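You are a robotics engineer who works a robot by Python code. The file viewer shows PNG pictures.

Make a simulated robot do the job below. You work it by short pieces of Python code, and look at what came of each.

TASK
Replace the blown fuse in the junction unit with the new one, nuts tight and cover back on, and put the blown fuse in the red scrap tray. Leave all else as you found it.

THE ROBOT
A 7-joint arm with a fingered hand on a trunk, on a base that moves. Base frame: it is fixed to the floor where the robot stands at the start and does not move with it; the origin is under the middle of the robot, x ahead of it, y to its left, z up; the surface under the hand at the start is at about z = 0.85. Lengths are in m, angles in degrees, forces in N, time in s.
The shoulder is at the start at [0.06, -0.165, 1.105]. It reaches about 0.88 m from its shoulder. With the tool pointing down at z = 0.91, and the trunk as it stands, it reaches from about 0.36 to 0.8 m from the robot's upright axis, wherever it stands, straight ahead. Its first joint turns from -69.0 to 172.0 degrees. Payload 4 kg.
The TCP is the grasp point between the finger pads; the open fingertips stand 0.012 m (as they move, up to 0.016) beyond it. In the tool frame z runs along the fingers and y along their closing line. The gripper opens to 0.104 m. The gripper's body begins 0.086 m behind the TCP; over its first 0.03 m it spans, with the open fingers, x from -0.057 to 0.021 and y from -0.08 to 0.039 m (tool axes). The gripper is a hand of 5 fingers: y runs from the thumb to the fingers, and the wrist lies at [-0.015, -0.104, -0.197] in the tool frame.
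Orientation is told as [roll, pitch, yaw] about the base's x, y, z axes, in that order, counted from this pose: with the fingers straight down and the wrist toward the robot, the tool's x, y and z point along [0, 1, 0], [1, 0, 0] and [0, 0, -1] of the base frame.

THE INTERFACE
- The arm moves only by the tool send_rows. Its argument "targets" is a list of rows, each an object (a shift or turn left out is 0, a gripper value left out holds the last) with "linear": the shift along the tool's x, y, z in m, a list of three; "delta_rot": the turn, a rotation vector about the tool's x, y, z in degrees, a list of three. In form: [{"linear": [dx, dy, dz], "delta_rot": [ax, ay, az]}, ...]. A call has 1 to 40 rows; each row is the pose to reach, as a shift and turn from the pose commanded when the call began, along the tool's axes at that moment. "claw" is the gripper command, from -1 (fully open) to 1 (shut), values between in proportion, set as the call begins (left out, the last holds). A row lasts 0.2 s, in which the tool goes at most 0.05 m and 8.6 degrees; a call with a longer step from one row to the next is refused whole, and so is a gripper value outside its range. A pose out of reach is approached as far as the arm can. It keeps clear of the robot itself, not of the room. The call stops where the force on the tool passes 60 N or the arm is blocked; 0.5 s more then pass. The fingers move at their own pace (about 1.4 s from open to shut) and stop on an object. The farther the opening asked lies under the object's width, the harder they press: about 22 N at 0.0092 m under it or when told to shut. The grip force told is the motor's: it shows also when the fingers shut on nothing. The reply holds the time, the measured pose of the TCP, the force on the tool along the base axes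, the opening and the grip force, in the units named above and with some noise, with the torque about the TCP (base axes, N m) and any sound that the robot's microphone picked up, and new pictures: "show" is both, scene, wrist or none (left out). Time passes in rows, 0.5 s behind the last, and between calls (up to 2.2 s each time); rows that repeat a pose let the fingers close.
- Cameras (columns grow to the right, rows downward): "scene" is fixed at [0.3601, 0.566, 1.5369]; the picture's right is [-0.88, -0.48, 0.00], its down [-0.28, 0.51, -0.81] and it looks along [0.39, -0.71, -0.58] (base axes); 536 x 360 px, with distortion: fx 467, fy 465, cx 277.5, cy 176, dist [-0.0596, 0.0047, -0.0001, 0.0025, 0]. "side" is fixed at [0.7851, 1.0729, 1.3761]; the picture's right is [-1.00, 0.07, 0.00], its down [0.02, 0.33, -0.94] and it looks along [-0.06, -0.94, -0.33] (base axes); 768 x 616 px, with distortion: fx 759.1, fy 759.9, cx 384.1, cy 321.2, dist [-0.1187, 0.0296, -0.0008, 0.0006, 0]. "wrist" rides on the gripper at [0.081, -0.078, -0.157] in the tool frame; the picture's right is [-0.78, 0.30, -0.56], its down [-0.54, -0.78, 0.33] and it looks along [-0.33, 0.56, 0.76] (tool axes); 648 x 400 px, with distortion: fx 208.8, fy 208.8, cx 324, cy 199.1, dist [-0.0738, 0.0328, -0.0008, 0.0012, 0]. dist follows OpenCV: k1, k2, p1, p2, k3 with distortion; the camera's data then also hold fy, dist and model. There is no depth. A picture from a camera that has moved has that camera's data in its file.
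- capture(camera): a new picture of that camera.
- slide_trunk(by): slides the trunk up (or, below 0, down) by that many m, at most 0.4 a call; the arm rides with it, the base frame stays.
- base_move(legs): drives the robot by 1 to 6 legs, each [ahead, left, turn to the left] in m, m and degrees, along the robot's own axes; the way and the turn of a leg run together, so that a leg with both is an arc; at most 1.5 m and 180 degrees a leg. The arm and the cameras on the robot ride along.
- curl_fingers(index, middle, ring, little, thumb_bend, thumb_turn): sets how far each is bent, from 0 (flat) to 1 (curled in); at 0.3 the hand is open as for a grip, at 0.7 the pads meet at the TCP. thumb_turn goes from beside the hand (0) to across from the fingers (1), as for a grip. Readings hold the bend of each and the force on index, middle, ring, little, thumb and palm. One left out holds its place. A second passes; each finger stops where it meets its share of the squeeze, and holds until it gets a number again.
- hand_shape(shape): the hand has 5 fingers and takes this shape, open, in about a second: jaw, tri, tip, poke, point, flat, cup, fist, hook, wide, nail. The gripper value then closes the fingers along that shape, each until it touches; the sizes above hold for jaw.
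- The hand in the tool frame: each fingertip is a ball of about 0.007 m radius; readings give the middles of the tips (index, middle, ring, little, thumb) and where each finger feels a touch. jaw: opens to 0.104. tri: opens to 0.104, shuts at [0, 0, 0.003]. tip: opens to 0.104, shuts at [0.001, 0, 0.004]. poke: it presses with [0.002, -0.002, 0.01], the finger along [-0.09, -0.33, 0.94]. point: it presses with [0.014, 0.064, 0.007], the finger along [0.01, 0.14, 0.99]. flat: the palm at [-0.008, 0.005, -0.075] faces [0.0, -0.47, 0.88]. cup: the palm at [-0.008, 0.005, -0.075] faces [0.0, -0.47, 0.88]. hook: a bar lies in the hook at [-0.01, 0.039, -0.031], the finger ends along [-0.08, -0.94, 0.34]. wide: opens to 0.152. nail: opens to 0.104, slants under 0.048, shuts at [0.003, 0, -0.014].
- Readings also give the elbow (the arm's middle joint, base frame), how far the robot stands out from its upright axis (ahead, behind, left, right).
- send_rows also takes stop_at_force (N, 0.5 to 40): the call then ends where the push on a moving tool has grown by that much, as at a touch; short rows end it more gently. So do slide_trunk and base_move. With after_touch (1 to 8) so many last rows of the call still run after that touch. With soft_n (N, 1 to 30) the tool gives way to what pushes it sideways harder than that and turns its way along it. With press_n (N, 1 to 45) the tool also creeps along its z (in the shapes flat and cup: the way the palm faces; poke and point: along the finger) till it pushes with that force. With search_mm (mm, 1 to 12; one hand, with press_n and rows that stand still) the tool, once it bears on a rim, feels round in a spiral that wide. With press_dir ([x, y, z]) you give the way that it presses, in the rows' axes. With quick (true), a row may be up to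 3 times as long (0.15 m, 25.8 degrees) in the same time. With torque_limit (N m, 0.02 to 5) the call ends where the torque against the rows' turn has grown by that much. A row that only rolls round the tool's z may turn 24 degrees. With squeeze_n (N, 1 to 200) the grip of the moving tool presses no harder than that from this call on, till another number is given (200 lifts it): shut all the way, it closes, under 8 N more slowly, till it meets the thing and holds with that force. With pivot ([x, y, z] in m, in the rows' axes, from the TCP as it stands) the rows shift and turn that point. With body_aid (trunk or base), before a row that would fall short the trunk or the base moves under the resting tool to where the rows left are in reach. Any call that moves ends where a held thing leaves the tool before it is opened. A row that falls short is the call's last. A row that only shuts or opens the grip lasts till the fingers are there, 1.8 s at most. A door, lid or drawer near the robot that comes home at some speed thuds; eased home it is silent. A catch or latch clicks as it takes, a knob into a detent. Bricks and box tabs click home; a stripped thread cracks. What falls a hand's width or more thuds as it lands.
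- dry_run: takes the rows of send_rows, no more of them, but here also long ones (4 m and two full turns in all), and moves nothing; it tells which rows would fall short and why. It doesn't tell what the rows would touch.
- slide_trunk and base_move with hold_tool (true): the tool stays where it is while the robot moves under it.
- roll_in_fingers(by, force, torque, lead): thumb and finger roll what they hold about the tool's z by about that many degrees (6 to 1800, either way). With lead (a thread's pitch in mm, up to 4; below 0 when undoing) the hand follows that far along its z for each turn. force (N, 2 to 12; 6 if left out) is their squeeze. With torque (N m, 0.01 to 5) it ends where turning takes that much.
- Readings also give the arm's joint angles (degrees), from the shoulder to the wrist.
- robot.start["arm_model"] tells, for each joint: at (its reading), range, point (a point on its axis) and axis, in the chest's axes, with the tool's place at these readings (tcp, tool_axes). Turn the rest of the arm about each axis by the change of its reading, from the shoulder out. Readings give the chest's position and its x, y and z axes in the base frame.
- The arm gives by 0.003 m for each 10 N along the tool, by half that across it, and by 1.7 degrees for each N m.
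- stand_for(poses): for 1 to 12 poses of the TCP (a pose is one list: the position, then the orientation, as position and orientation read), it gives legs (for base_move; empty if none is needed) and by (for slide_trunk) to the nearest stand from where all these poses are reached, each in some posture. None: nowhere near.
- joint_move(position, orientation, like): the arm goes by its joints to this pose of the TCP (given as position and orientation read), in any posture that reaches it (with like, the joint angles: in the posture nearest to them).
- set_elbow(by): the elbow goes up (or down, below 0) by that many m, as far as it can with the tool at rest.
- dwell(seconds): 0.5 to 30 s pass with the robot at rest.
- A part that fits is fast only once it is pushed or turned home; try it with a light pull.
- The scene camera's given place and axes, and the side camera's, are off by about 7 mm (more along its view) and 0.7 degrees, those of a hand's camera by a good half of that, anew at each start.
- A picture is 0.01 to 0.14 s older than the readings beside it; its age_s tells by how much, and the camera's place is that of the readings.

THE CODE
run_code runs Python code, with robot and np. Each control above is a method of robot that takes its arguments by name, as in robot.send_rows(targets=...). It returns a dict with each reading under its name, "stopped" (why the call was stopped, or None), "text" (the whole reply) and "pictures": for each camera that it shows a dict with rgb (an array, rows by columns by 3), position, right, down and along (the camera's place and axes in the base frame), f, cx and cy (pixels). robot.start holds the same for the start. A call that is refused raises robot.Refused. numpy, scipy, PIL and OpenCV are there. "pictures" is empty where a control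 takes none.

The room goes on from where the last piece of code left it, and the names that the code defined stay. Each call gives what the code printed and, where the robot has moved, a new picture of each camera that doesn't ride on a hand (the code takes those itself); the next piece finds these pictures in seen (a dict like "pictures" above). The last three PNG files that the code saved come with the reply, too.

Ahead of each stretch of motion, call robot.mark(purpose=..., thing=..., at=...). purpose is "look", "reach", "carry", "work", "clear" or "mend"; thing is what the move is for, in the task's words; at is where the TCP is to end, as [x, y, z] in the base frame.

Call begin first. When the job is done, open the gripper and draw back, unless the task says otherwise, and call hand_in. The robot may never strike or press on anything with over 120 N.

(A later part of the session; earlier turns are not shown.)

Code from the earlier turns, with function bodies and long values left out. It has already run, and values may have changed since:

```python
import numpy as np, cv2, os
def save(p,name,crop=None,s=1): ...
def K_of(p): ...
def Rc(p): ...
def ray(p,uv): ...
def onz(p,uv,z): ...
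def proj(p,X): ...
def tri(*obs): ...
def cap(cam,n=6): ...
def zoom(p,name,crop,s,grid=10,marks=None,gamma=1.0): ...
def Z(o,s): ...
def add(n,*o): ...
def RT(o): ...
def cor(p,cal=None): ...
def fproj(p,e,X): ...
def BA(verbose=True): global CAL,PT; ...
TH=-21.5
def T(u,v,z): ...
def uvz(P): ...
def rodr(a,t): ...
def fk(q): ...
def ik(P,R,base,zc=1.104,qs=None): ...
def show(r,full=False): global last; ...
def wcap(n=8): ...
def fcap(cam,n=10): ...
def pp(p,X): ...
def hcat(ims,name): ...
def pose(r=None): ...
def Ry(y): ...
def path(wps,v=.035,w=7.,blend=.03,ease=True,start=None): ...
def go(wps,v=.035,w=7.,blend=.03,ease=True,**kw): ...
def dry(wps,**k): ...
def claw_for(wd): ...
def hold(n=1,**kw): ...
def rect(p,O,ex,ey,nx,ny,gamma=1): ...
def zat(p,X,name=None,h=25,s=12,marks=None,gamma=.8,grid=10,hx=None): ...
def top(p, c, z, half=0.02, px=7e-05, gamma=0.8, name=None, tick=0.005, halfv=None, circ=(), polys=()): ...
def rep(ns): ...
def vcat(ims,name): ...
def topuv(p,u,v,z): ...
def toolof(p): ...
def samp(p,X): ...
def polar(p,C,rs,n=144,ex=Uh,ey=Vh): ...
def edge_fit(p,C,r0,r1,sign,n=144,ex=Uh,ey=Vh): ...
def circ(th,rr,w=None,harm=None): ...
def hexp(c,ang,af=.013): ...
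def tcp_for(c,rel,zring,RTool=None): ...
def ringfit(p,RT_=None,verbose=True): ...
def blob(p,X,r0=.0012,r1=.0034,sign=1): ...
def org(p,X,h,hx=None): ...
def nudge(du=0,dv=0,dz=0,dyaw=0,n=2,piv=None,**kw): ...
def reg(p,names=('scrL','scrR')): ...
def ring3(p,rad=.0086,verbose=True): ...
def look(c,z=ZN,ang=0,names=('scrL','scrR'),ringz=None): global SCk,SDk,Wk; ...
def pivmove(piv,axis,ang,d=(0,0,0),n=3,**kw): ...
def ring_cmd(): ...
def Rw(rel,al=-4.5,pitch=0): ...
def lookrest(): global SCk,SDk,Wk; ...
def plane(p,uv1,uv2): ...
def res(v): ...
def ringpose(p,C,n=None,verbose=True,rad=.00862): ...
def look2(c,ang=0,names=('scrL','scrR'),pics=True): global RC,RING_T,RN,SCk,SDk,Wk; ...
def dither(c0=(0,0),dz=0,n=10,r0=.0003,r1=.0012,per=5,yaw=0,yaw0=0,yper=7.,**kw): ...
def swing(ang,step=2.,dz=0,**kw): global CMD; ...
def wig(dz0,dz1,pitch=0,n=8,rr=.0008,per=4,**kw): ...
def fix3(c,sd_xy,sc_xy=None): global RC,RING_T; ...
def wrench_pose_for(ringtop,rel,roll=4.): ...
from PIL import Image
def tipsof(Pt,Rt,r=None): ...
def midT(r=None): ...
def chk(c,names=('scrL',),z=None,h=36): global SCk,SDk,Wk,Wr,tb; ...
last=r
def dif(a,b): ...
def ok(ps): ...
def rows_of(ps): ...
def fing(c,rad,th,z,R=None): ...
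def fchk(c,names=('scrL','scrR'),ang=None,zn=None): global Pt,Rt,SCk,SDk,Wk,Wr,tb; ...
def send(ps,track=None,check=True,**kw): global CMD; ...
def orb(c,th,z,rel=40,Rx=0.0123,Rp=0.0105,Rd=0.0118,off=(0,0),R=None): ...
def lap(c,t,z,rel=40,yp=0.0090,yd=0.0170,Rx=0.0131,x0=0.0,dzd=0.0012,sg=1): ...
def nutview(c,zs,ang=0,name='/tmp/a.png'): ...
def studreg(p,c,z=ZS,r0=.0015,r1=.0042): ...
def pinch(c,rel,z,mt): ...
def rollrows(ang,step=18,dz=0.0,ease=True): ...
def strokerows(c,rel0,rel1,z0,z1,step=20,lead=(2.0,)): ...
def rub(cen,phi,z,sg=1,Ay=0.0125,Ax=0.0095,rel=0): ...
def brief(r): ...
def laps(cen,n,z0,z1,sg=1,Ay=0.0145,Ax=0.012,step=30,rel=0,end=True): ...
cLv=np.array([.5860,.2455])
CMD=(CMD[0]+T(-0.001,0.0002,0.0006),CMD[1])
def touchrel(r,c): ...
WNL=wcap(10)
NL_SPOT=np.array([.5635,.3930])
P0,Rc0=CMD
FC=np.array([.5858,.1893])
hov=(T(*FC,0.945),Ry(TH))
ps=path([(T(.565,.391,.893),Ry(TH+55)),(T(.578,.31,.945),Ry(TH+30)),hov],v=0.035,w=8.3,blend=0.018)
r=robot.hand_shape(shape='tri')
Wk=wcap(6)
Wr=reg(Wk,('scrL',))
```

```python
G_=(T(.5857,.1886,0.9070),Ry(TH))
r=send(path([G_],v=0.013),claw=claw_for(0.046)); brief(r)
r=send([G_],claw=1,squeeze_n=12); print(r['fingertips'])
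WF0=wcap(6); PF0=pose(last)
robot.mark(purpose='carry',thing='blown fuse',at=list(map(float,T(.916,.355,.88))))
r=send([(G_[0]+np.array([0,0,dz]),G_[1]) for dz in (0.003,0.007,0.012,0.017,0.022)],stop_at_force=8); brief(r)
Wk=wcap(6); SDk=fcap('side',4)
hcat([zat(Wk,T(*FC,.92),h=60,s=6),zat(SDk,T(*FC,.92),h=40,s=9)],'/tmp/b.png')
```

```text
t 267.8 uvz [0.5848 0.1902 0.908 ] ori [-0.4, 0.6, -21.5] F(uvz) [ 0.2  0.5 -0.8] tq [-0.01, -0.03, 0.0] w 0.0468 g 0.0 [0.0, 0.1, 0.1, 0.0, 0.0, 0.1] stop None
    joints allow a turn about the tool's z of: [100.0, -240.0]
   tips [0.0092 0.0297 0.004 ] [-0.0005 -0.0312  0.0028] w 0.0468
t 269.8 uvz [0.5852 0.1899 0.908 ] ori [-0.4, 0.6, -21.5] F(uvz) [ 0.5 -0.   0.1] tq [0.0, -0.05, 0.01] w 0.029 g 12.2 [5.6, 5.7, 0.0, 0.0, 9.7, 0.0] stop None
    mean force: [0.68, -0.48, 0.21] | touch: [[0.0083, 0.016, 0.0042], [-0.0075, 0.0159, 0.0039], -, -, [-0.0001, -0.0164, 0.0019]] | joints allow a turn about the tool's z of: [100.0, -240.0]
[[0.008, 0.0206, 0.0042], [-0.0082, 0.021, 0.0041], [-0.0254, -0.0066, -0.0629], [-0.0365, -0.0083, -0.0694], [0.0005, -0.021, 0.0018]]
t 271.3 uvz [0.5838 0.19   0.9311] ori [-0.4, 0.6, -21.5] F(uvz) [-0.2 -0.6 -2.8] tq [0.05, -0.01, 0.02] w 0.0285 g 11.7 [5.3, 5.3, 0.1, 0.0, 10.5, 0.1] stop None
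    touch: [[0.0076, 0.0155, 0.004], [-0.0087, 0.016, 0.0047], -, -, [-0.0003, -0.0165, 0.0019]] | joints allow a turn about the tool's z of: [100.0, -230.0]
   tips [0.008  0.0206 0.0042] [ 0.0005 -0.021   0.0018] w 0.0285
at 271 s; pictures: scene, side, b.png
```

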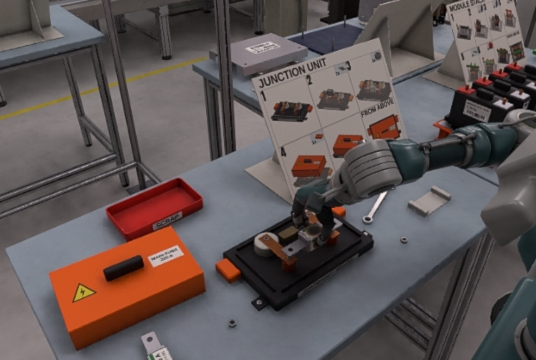

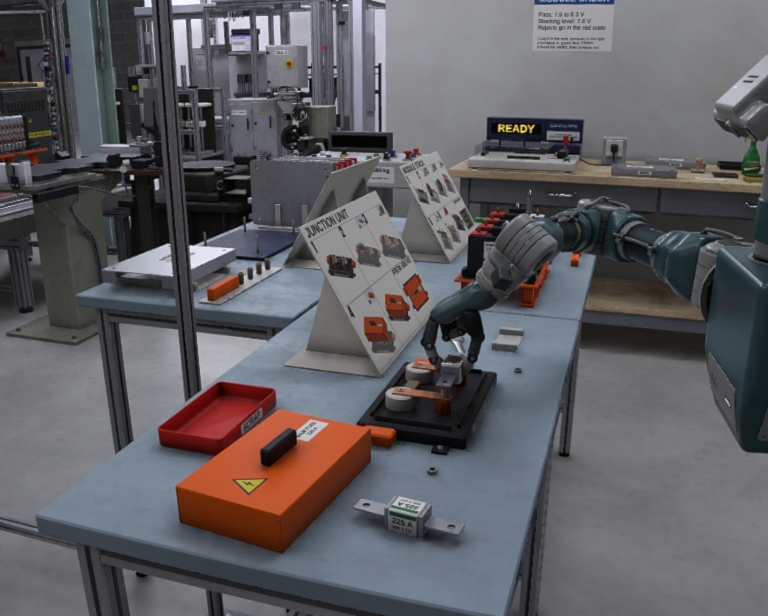

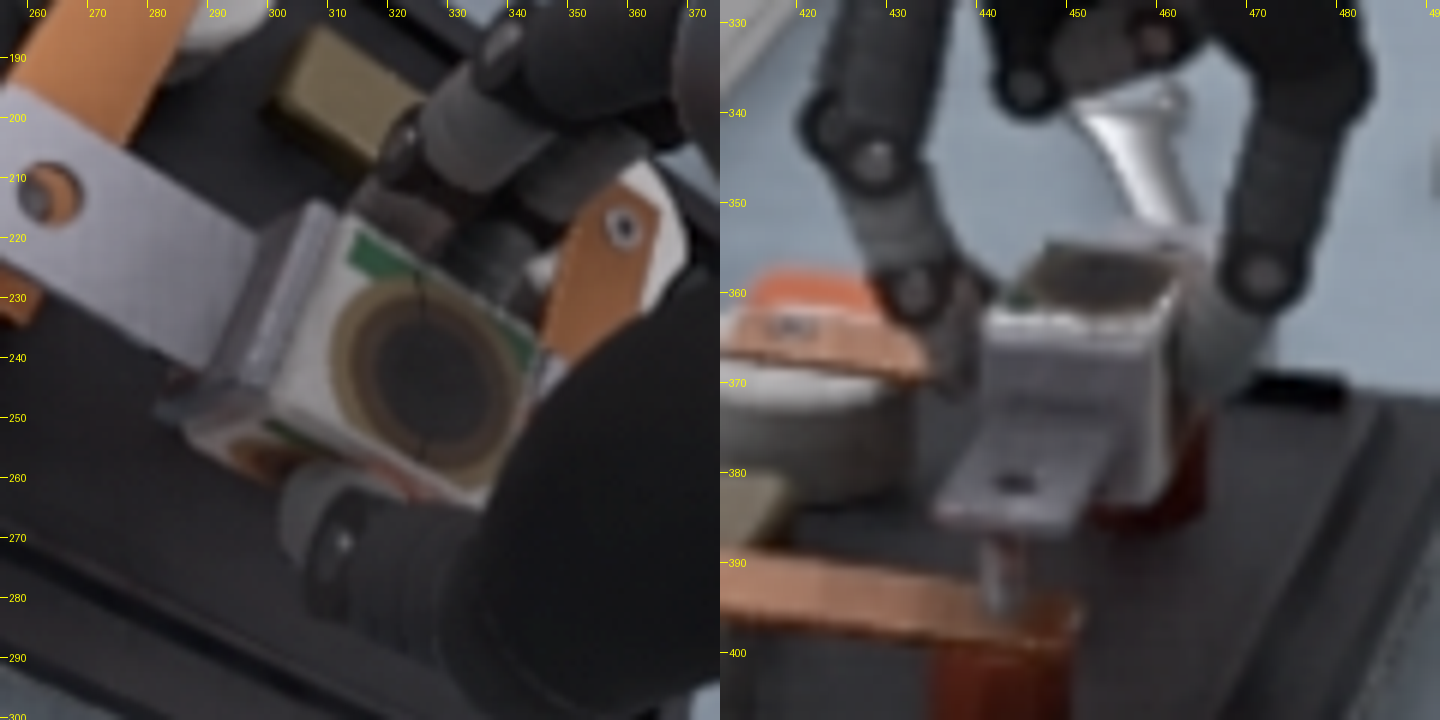

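```python
SCk=fcap('scene',6)
hcat([top(p,(.916,.355),0.877,half=0.09,halfv=0.13,px=4e-4,tick=0.02) for p in (SCk,SDk)],'/tmp/a.png')
ps=path([(T(.64,.21,.955),Ry(TH)),(T(.89,.34,.945),Ry(TH)),(T(.916,.355,.888),Ry(TH))],v=0.04,blend=0.03)
print(len(ps),ok(ps))
```

```text
12 True
at 271 s; pictures: scene, side, a.png
```

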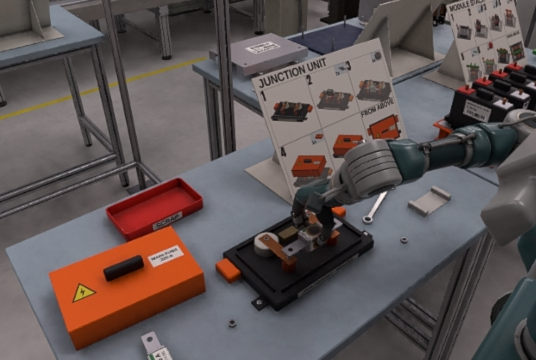

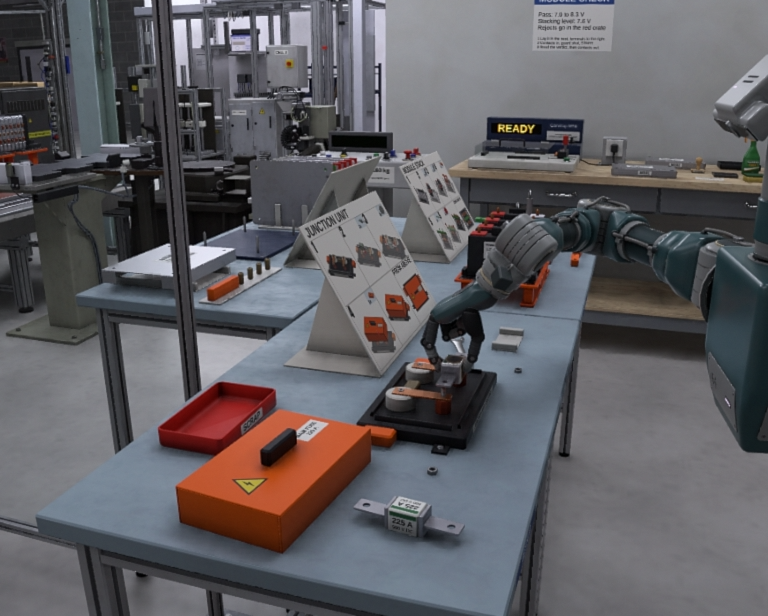

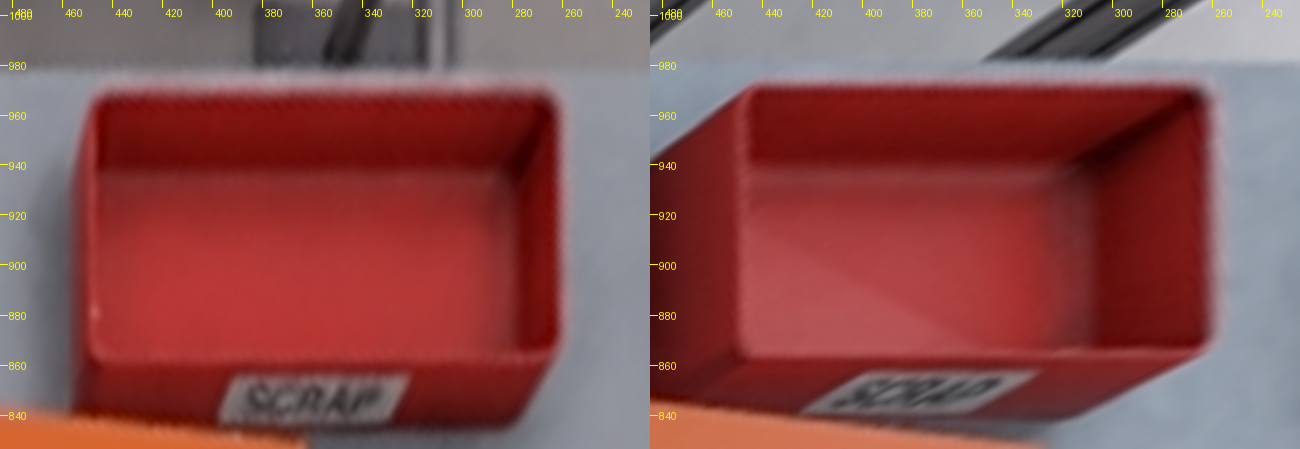

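```python
robot.mark(purpose='carry',thing='blown fuse',at=list(map(float,T(.916,.355,.877))))
r=send(ps); brief(r)
P0,Rc0=CMD
r=send([(P0-np.array([0,0,0.003*k]),Rc0) for k in range(1,7)],stop_at_force=2.5); brief(r)
Wk=wcap(4); zat(Wk,T(.916,.355,.87),h=110,s=4,name='/tmp/b.png')
```

```text
t 274.4 uvz [0.9181 0.3564 0.8861] ori [-0.4, 0.7, -21.5] F(uvz) [-0.3  0.7 -1.5] tq [0.0, -0.01, 0.0] w 0.0278 g 11.7 [5.2, 5.1, 0.0, 0.0, 10.3, 0.1] stop None
    touch: [[0.008, 0.0168, 0.0043], [-0.0094, 0.016, 0.0037], -, -, [0.0003, -0.0163, 0.0033]] | joints allow a turn about the tool's z of: [0.0, -20.0]
   tips [0.008  0.0206 0.0042] [ 0.0005 -0.021   0.0018] w 0.0278
t 275.9 uvz [0.917  0.3566 0.8781] ori [-0.4, 0.5, -21.5] F(uvz) [0.4 0.5 0.1] tq [-0.01, -0.03, -0.02] w 0.0279 g 12.8 [5.4, 5.5, 0.0, 0.0, 10.4, 0.0] stop stopped in row 5: the force on the tool changed by as much as was asked; the commanded pose now lies on the row's line, as far along as the tool got
    touch: [[0.0077, 0.0161, 0.0052], [-0.0097, 0.0165, 0.0038], -, -, [-0.0005, -0.0161, 0.0023]] | joints allow a turn about the tool's z of: [0.0, -20.0] | stopped in row 5: the force on the tool changed by as much as was asked; the commanded pose now lies on the row's line, as far along as the tool got
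   tips [0.0079 0.0202 0.004 ] [ 0.0005 -0.0223  0.0026] w 0.0279
at 276 s; pictures: scene, side, b.png
```

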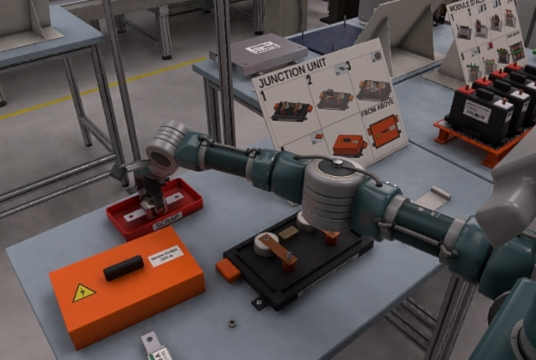

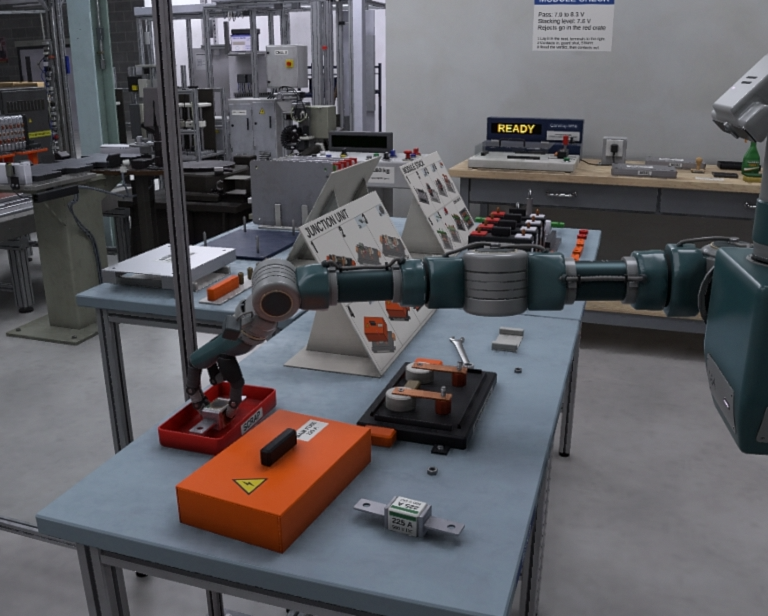

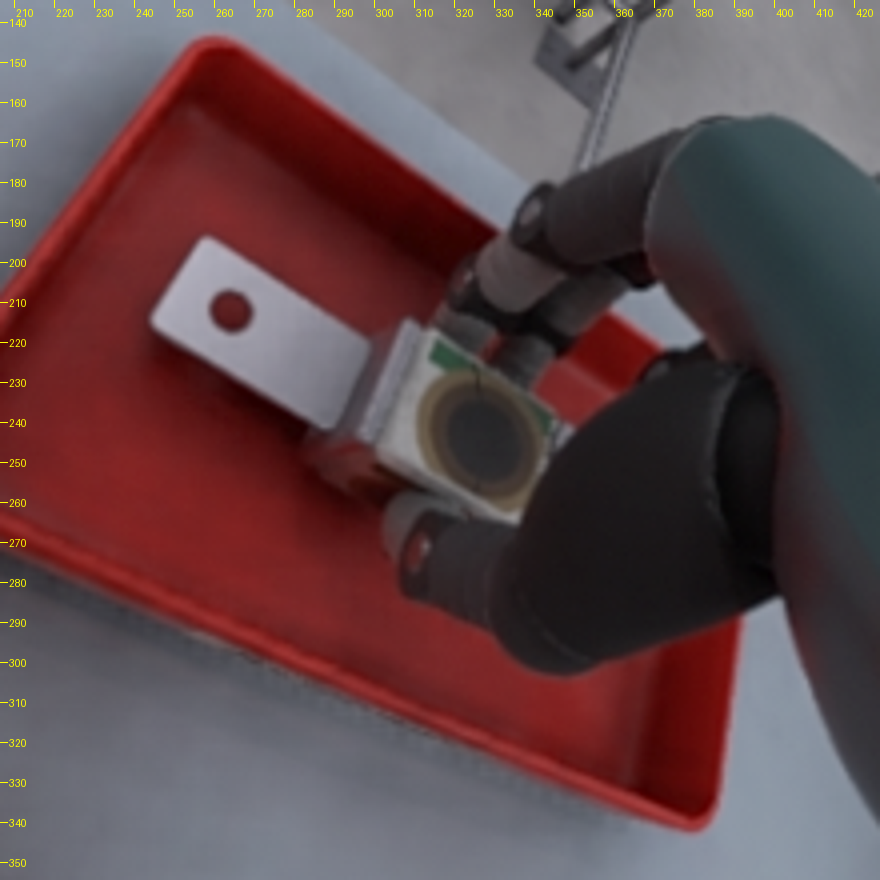

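```python
P0,Rc0=CMD
robot.mark(purpose='clear',thing='blown fuse',at=list(map(float,P0+np.array([0,0,.05]))))
r=send([(P0+np.array([0,0,0.001]),Rc0),(P0+np.array([0,0,0.003]),Rc0)],claw=claw_for(0.05),squeeze_n=200)
NF=np.array([.5591,.5298]); NFY=82.7
hov=(T(*NF,0.905),Ry(TH+NFY))
ps=path([(T(.905,.356,.93),Ry(TH+4)),(T(.80,.40,.972),Ry(TH+26)),(T(.60,.51,.96),Ry(TH+72)),hov],v=0.042,w=8.3,blend=0.025)
print(len(ps))
robot.mark(purpose='reach',thing='new fuse',at=list(map(float,T(*NF,.872))))
r=send(ps); brief(r)
Wk=wcap(8); SDk=fcap('side',4); print(uvz(toolof(Wk)[0]),uvz(CMD[0]),last['joint angles'])
hcat([top(Wk,NF,z,half=0.075,halfv=0.035,px=1.7e-4,tick=0.01) for z in (0.8655,0.8805)],'/tmp/b.png')
```

```text
t 277.7 uvz [0.917  0.3554 0.8794] ori [-0.4, 0.6, -21.5] F(uvz) [-0.6 -0.3 -0.4] tq [0.01, -0.02, -0.04] w 0.0496 g 0.1 [0.1, 0.1, 0.0, 0.1, 0.0, 0.1] stop None
    joints allow a turn about the tool's z of: [0.0, -20.0]
13
t 280.7 uvz [0.5581 0.5288 0.9072] ori [0.3, 0.4, 61.3] F(uvz) [-0.3  0.4 -0.2] tq [-0.02, 0.0, 0.01] w 0.0496 g 0.0 [0.0, 0.0, 0.0, 0.0, 0.0, 0.0] stop None
    joints allow a turn about the tool's z of: [180.0, -130.0]
   tips [0.0091 0.0317 0.0034] [ 0.0005 -0.034   0.0025] w 0.0496
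[0.55677471 0.52851103 0.90802406] [0.5591 0.5298 0.905 ] [82.4, 17.8, -78.5, 96.9, 81.5, -63.4, 4.1]
at 281 s; pictures: scene, side, b.png
```

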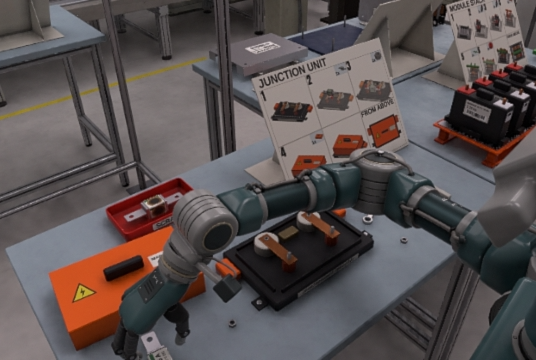

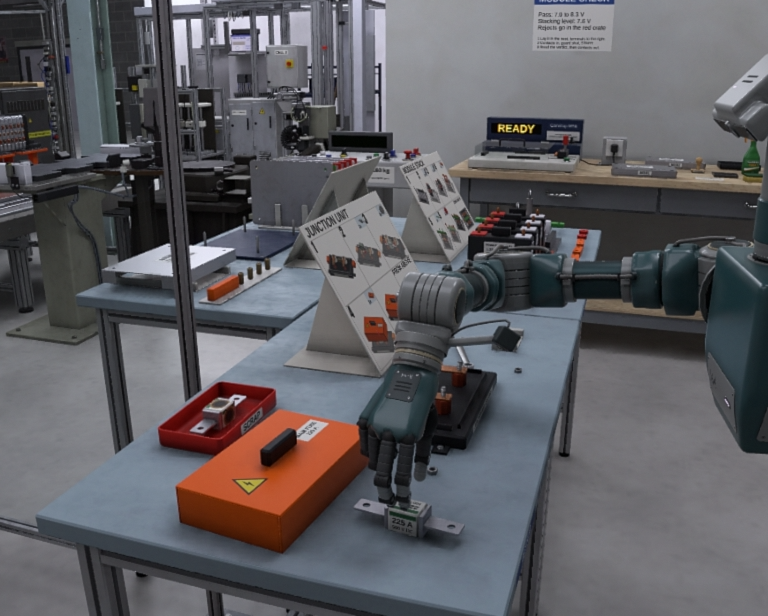

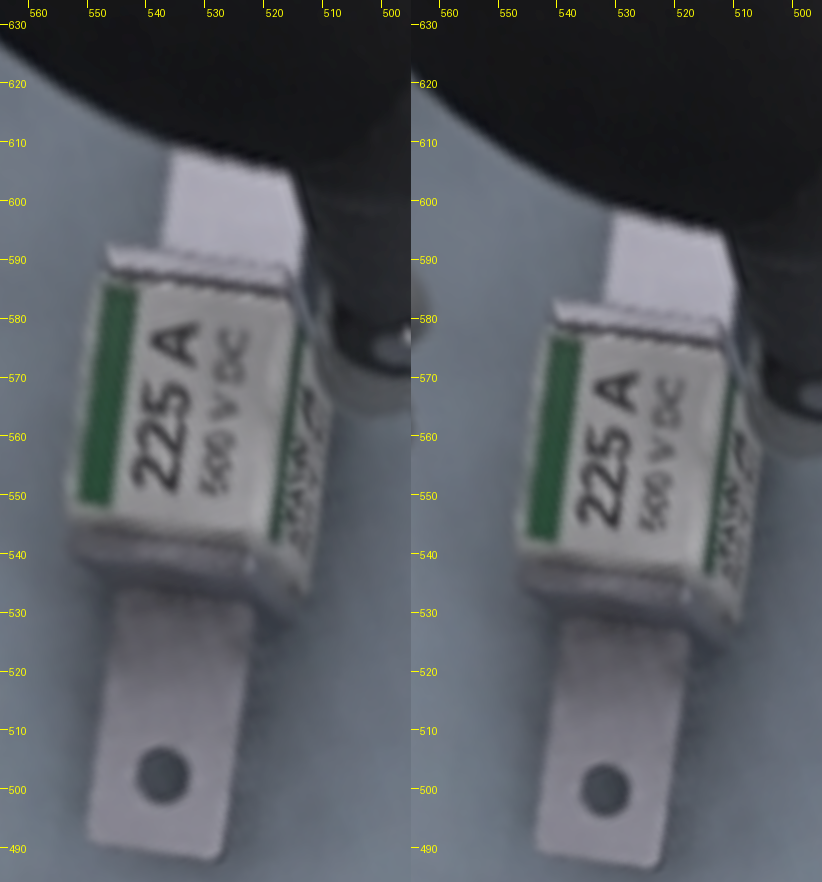

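```python
G_=(T(.5600,.5308,0.8702),Ry(TH+NFY))
r=send(path([G_],v=0.013),claw=claw_for(0.045)); brief(r)
r=send([G_],claw=1,squeeze_n=12); print(r['fingertips'])
WF1=wcap(8)
def intool(p,X):
    Pt,Rt=toolof(p); return Rt.T@(X-Pt)
def hole(p,X,r0=.003,r1=.006,sign=-1):
    return blob(p,X,r0,r1,sign)
hcat([zat(WF0,toolof(WF0)[0],h=75,s=5),zat(WF1,toolof(WF1)[0],h=75,s=5)],'/tmp/b.png')
```

```text
t 281.9 uvz [0.559  0.5303 0.8719] ori [0.3, 0.4, 61.2] F(uvz) [ 0.3 -0.2 -0.6] tq [0.01, -0.03, 0.0] w 0.0446 g 0.0 [0.0, 0.0, 0.0, 0.0, 0.0, 0.1] stop None
    joints allow a turn about the tool's z of: [180.0, -140.0]
   tips [0.0094 0.0282 0.0038] [ 0.0003 -0.0304  0.0026] w 0.0446
t 283.6 uvz [0.5589 0.5307 0.872 ] ori [0.3, 0.3, 61.2] F(uvz) [ 0.   0.4 -0.3] tq [-0.03, -0.01, 0.01] w 0.0271 g 12.0 [5.1, 5.8, 0.0, 0.0, 10.7, 0.0] stop None
    mean force: [0.18, 0.07, -0.1] | touch: [[0.0086, 0.0151, 0.0042], [-0.0085, 0.0156, 0.004], -, -, [0.0006, -0.0174, 0.003]] | joints allow a turn about the tool's z of: [180.0, -140.0]
[[0.0077, 0.0201, 0.004], [-0.0081, 0.0204, 0.0042], [-0.0249, -0.0071, -0.0595], [-0.0361, -0.0075, -0.066], [0.0003, -0.0225, 0.0034]]
at 284 s; pictures: scene, side, b.png
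```

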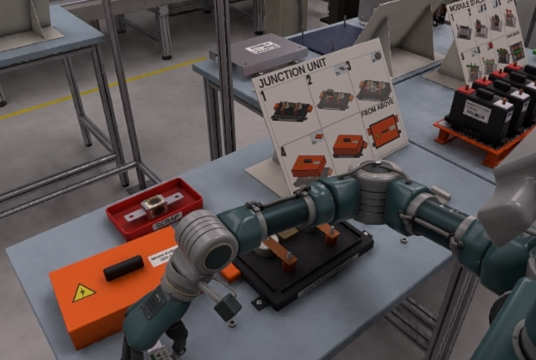

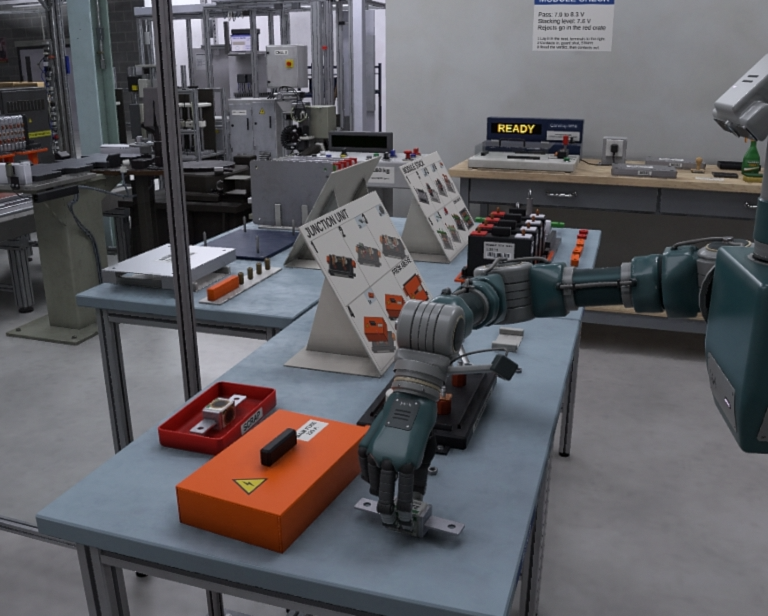

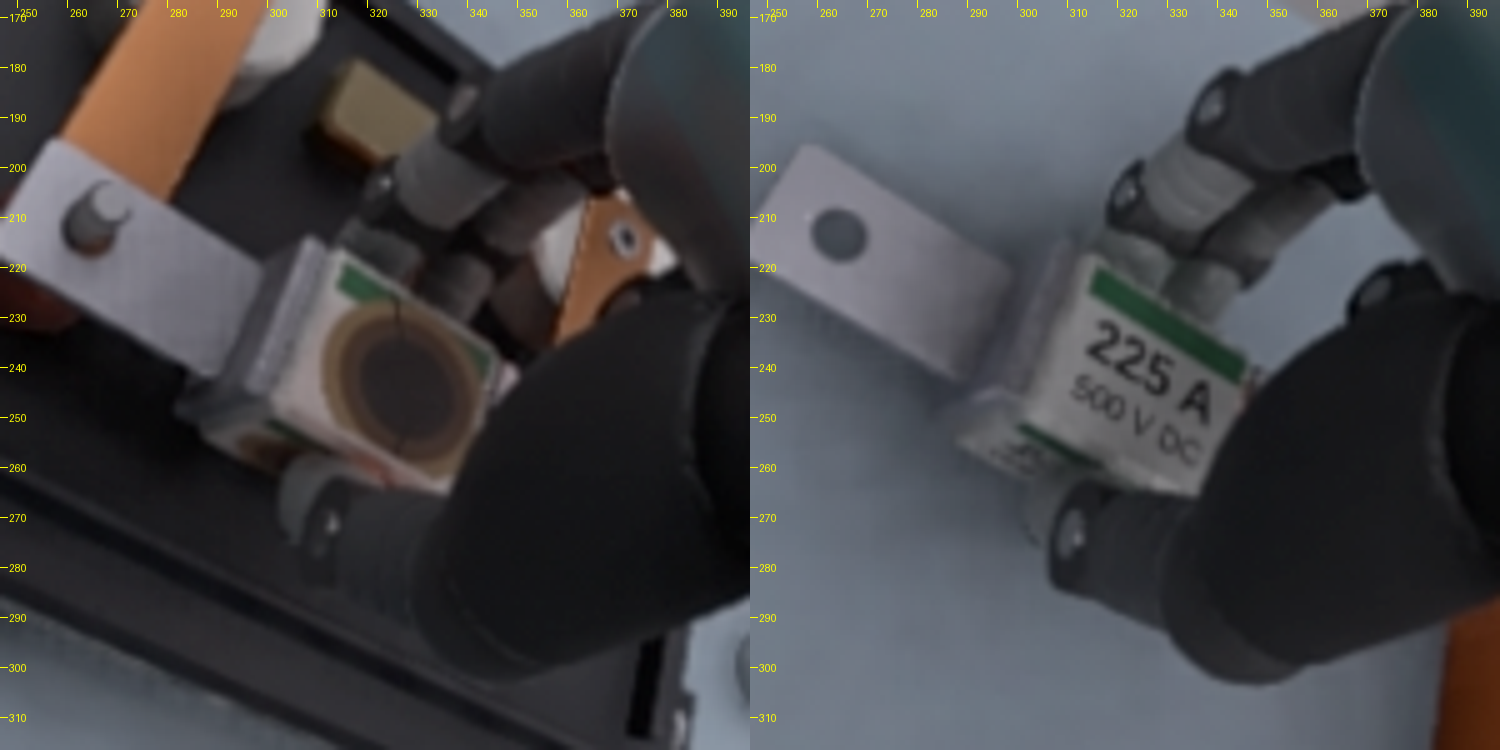

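```python
hov=(T(.5860,.1896,0.9265),Ry(TH))
ps=path([(T(.559,.529,.905),Ry(TH+80)),(T(.565,.44,.955),Ry(TH+55)),(T(.585,.205,.957),Ry(TH+3)),(T(.586,.1896,.942),Ry(TH)),hov],v=0.035,w=8.0,blend=0.012)
print(len(ps),[uvz(p[0]).round(3) for p in ps[-5:]])
robot.mark(purpose='carry',thing='new fuse',at=list(map(float,T(.586,.1896,.908))))
r=send(ps); brief(r)
Wk=wcap(10); SDk=fcap('side',8); SCk=fcap('scene',8); Wr=reg(Wk,('scrL',)); Pt,Rt=toolof(Wr); print(uvz(Pt),uvz(CMD[0]))
hcat([zat(WF1,toolof(WF1)[0],h=75,s=5),zat(Wk,toolof(Wk)[0],h=75,s=5)],'/tmp/b.png')
hcat([zat(SDk,T(*FC,.912),h=30,s=12),zat(SCk,T(*FC,.912),h=30,s=12)],'/tmp/a.png')
```

```text
13 [array([0.578, 0.286, 0.956]), array([0.581, 0.251, 0.957]), array([0.584, 0.217, 0.957]), array([0.586, 0.191, 0.94 ]), array([0.586, 0.19 , 0.926])]
t 286.7 uvz [0.584  0.1907 0.9309] ori [-0.4, 0.4, -21.5] F(uvz) [ 1.   0.1 -0.8] tq [0.01, 0.0, 0.02] w 0.0264 g 11.9 [5.2, 5.6, 0.0, 0.1, 10.9, 0.0] stop None
    touch: [[0.0084, 0.0154, 0.0037], [-0.0072, 0.0153, 0.0047], -, -, [-0.0003, -0.0168, 0.003]] | joints allow a turn about the tool's z of: [100.0, -230.0]
   tips [0.0077 0.0201 0.004 ] [ 0.0003 -0.0225  0.0034] w 0.0264
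  scrL [-0.27  0.45] 1.95
[0.584769   0.1902448  0.92980443] [0.586  0.1896 0.9265]
at 287 s; pictures: scene, side, b.png, a.png
```

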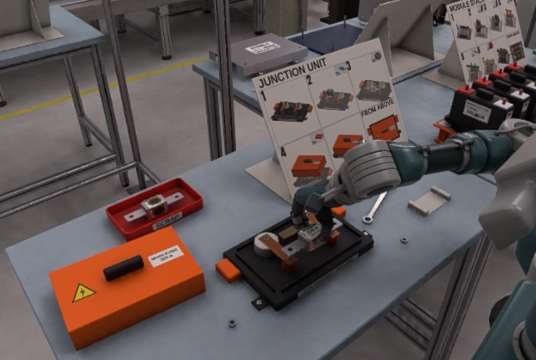

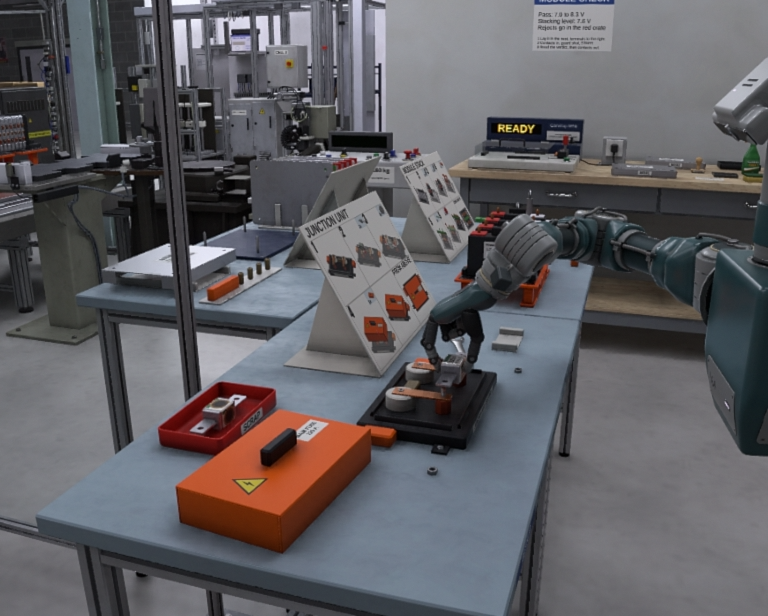

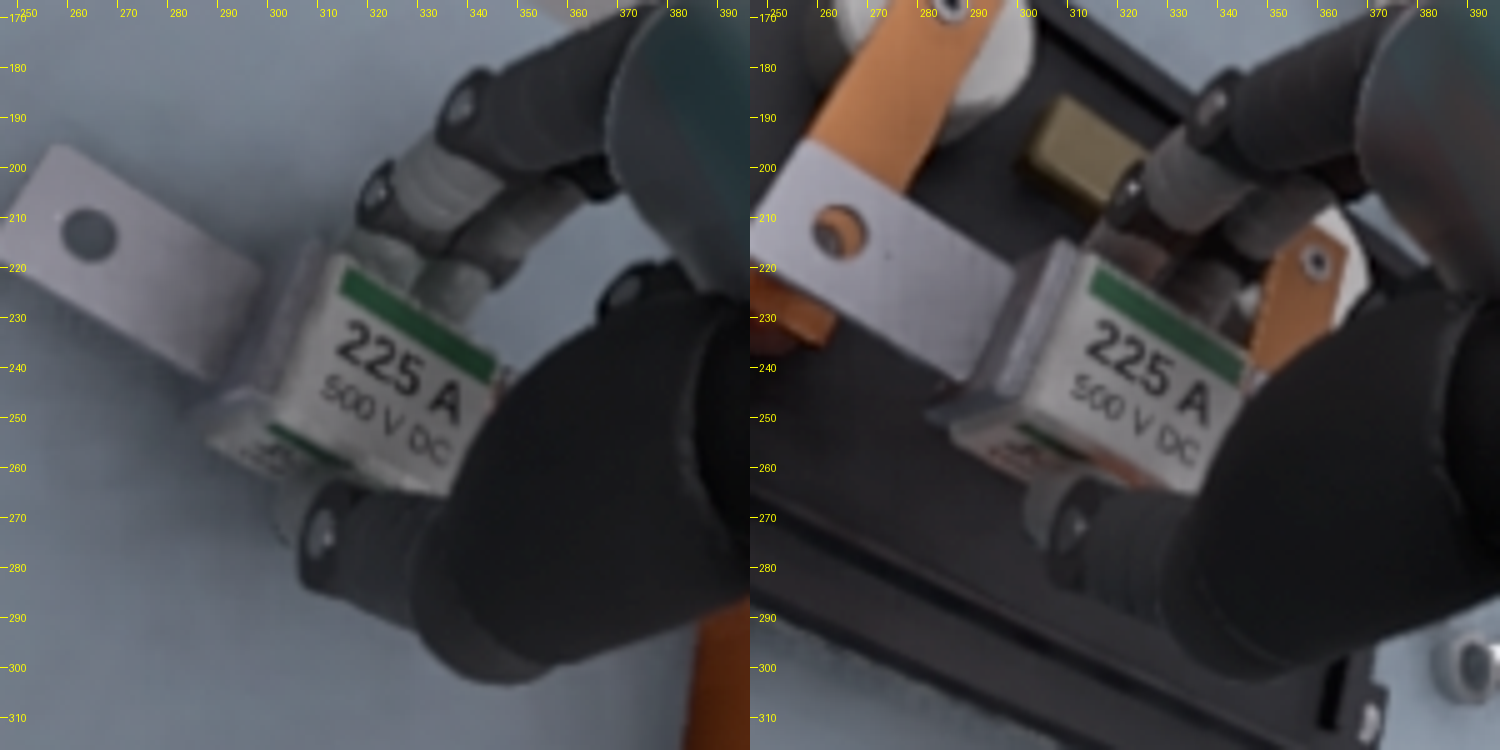

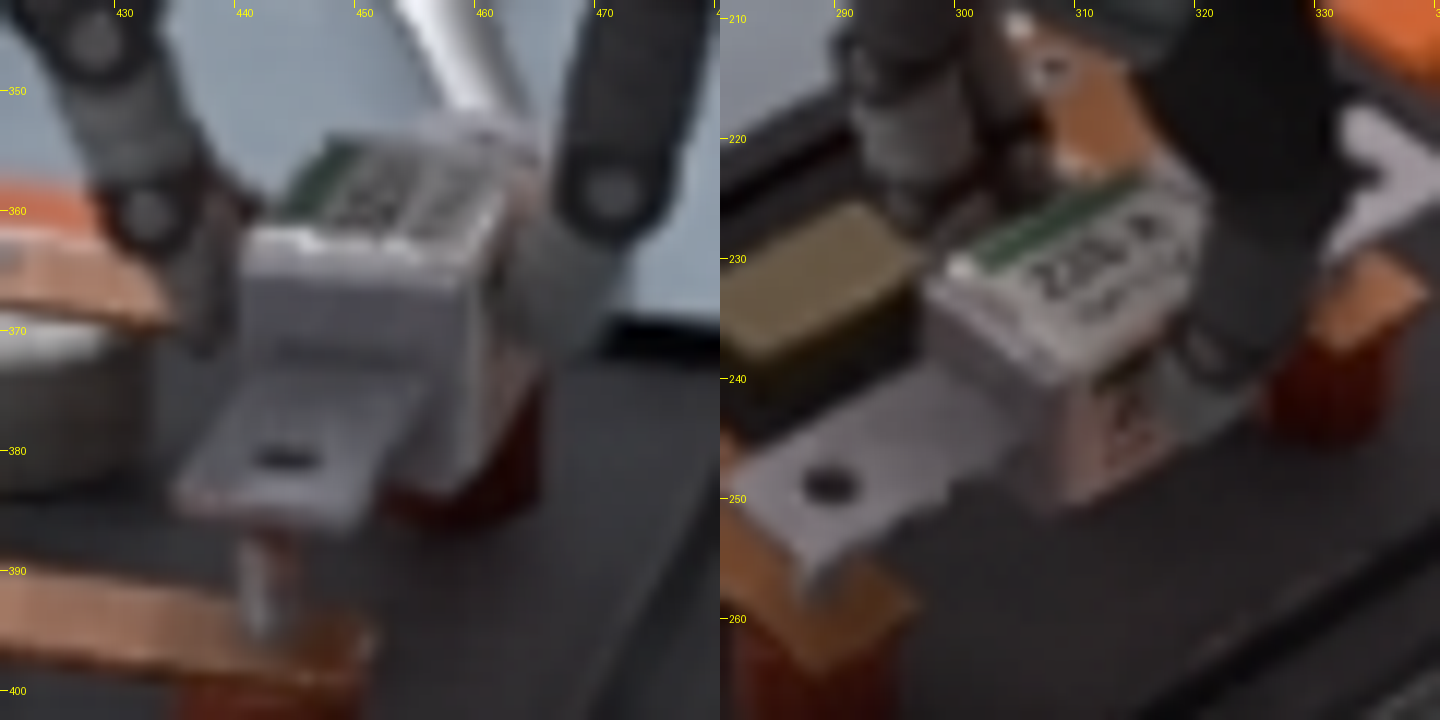

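```python
sdp,scp,wp=(444.3,380.6),(289.7,248.9),(264.3,212.9)
X=tri((cor(SDk),sdp),(cor(SCk),scp)); print('side+scene',uvz(X[0]) if isinstance(X,tuple) else uvz(X))
X=tri((cor(SDk),sdp),(cor(SCk),scp),(cor(Wr),wp)); print('all',uvz(X[0]) if isinstance(X,tuple) else uvz(X))
for z in (.9215,.9235): print(z,'wrist',uvz(onz(cor(Wr),wp,z)).round(4),'side',uvz(onz(cor(SDk),sdp,z)).round(4),'scene',uvz(onz(cor(SCk),scp,z)).round(4))
W0r=reg(WF0,('scrL',)); print('old tool',uvz(toolof(W0r)[0]), 'old hole',uvz(onz(cor(W0r),(264.3,212.3),.8995)).round(4),'stud top',uvz(onz(cor(W0r),(268.2,207.0),.911)).round(4))
zz=.9218
hcat([top(Wr,FC+np.array([0,.02]),zz,half=0.02,halfv=0.055,px=1e-4,tick=0.005,circ=[(*cLv,.004)])],'/tmp/a.png')
hcat([top(W0r,FC+np.array([0,.02]),.8995,half=0.02,halfv=0.055,px=1e-4,tick=0.005,circ=[(*cLv,.004)])],'/tmp/b.png')
```

```text
side+scene [0.58408797 0.24585581 0.92227492]
all [0.58396369 0.24597227 0.92233061]
0.9215 wrist [0.5842 0.2459 0.9215] side [0.5845 0.244  0.9215] scene [0.5846 0.2453 0.9215]
0.9235 wrist [0.5833 0.2462 0.9235] side [0.5835 0.2486 0.9235] scene [0.5831 0.2467 0.9235]
  scrL [ 1.33 -0.19] 2.0
old tool [0.58474603 0.18908528 0.90863237] old hole [0.5849 0.2448 0.8995] stud top [0.5855 0.246  0.911 ]
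at 287 s; pictures: a.png, b.png
```

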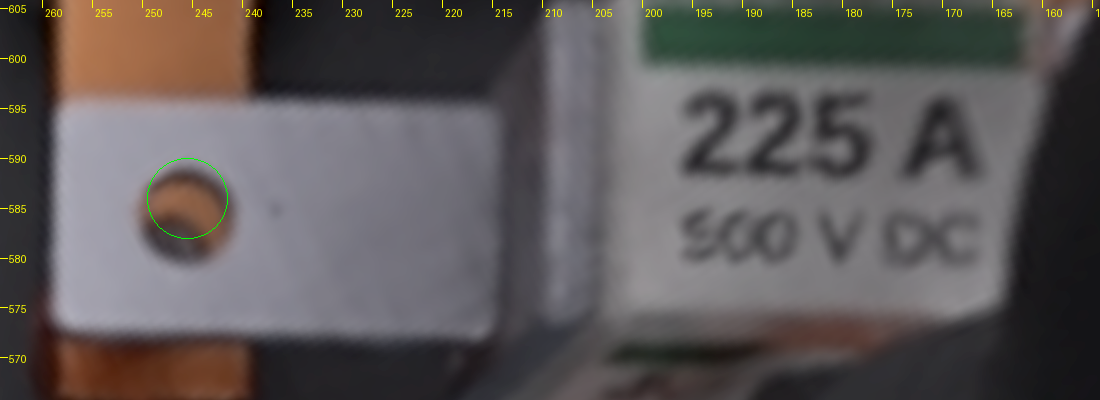

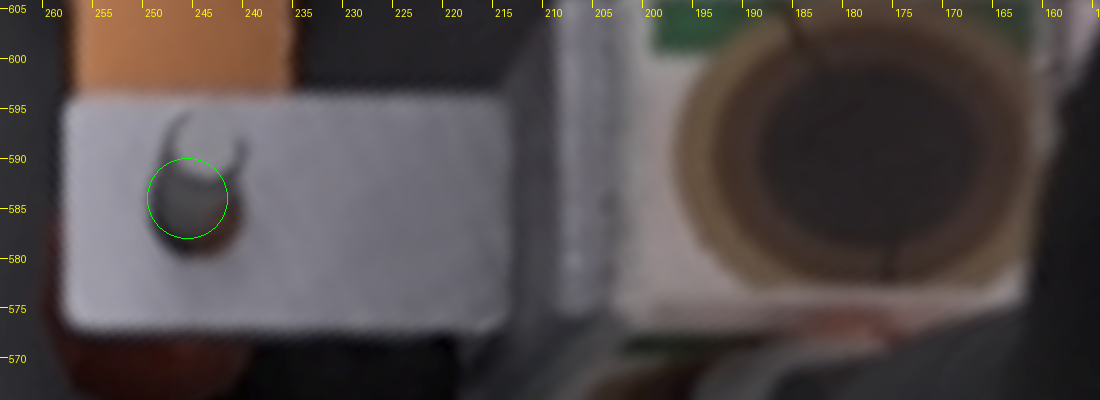

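```python
P0,Rc0=CMD
Rn=Ry(TH+0.7); Pn=P0+T(0.0024,-0.0002,0)
ps=[(Pn+np.array([0,0,-dz]),Rn) for dz in (0.002,0.005,0.008,0.011,0.014,0.017,0.020,0.0225,0.025,0.027)]
r=send(ps,stop_at_force=3.0); brief(r)
Wk=wcap(10); SDk=fcap('side',8); SCk=fcap('scene',8); Wr=reg(Wk,('scrL',)); Pt,Rt=toolof(Wr); print(uvz(Pt),uvz(CMD[0]))
hcat([zat(WF0,toolof(WF0)[0],h=75,s=5),zat(Wk,toolof(Wk)[0],h=75,s=5)],'/tmp/b.png')
hcat([zat(SDk,T(*FC,.912),h=30,s=12),zat(SCk,T(*FC,.912),h=30,s=12)],'/tmp/a.png')
```

```text
t 289.3 uvz [0.5871 0.1896 0.9078] ori [-0.2, 0.5, -20.6] F(uvz) [ 0.5 -0.1 -1.3] tq [0.0, -0.01, -0.03] w 0.0265 g 11.6 [5.2, 5.7, 0.0, 0.0, 11.1, 0.0] stop stopped in row 10: the force on the tool changed by as much as was asked; the commanded pose now lies on the row's line, as far along as the tool got
    touch: [[0.0093, 0.0152, 0.0039], [-0.0079, 0.0152, 0.0042], -, -, [0.0013, -0.0157, 0.0027]] | joints allow a turn about the tool's z of: [100.0, -230.0] | stopped in row 10: the force on the tool changed by as much as was asked; the commanded pose now lies on the row's line, as far along as the tool got
   tips [0.0077 0.0201 0.004 ] [ 0.0011 -0.0223  0.003 ] w 0.0265
  scrL [-0.52 -0.96] 2.07
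[0.5877224  0.19026798 0.90695442] [0.5884 0.1894 0.9045]
at 289 s; pictures: scene, side, b.png, a.png
```

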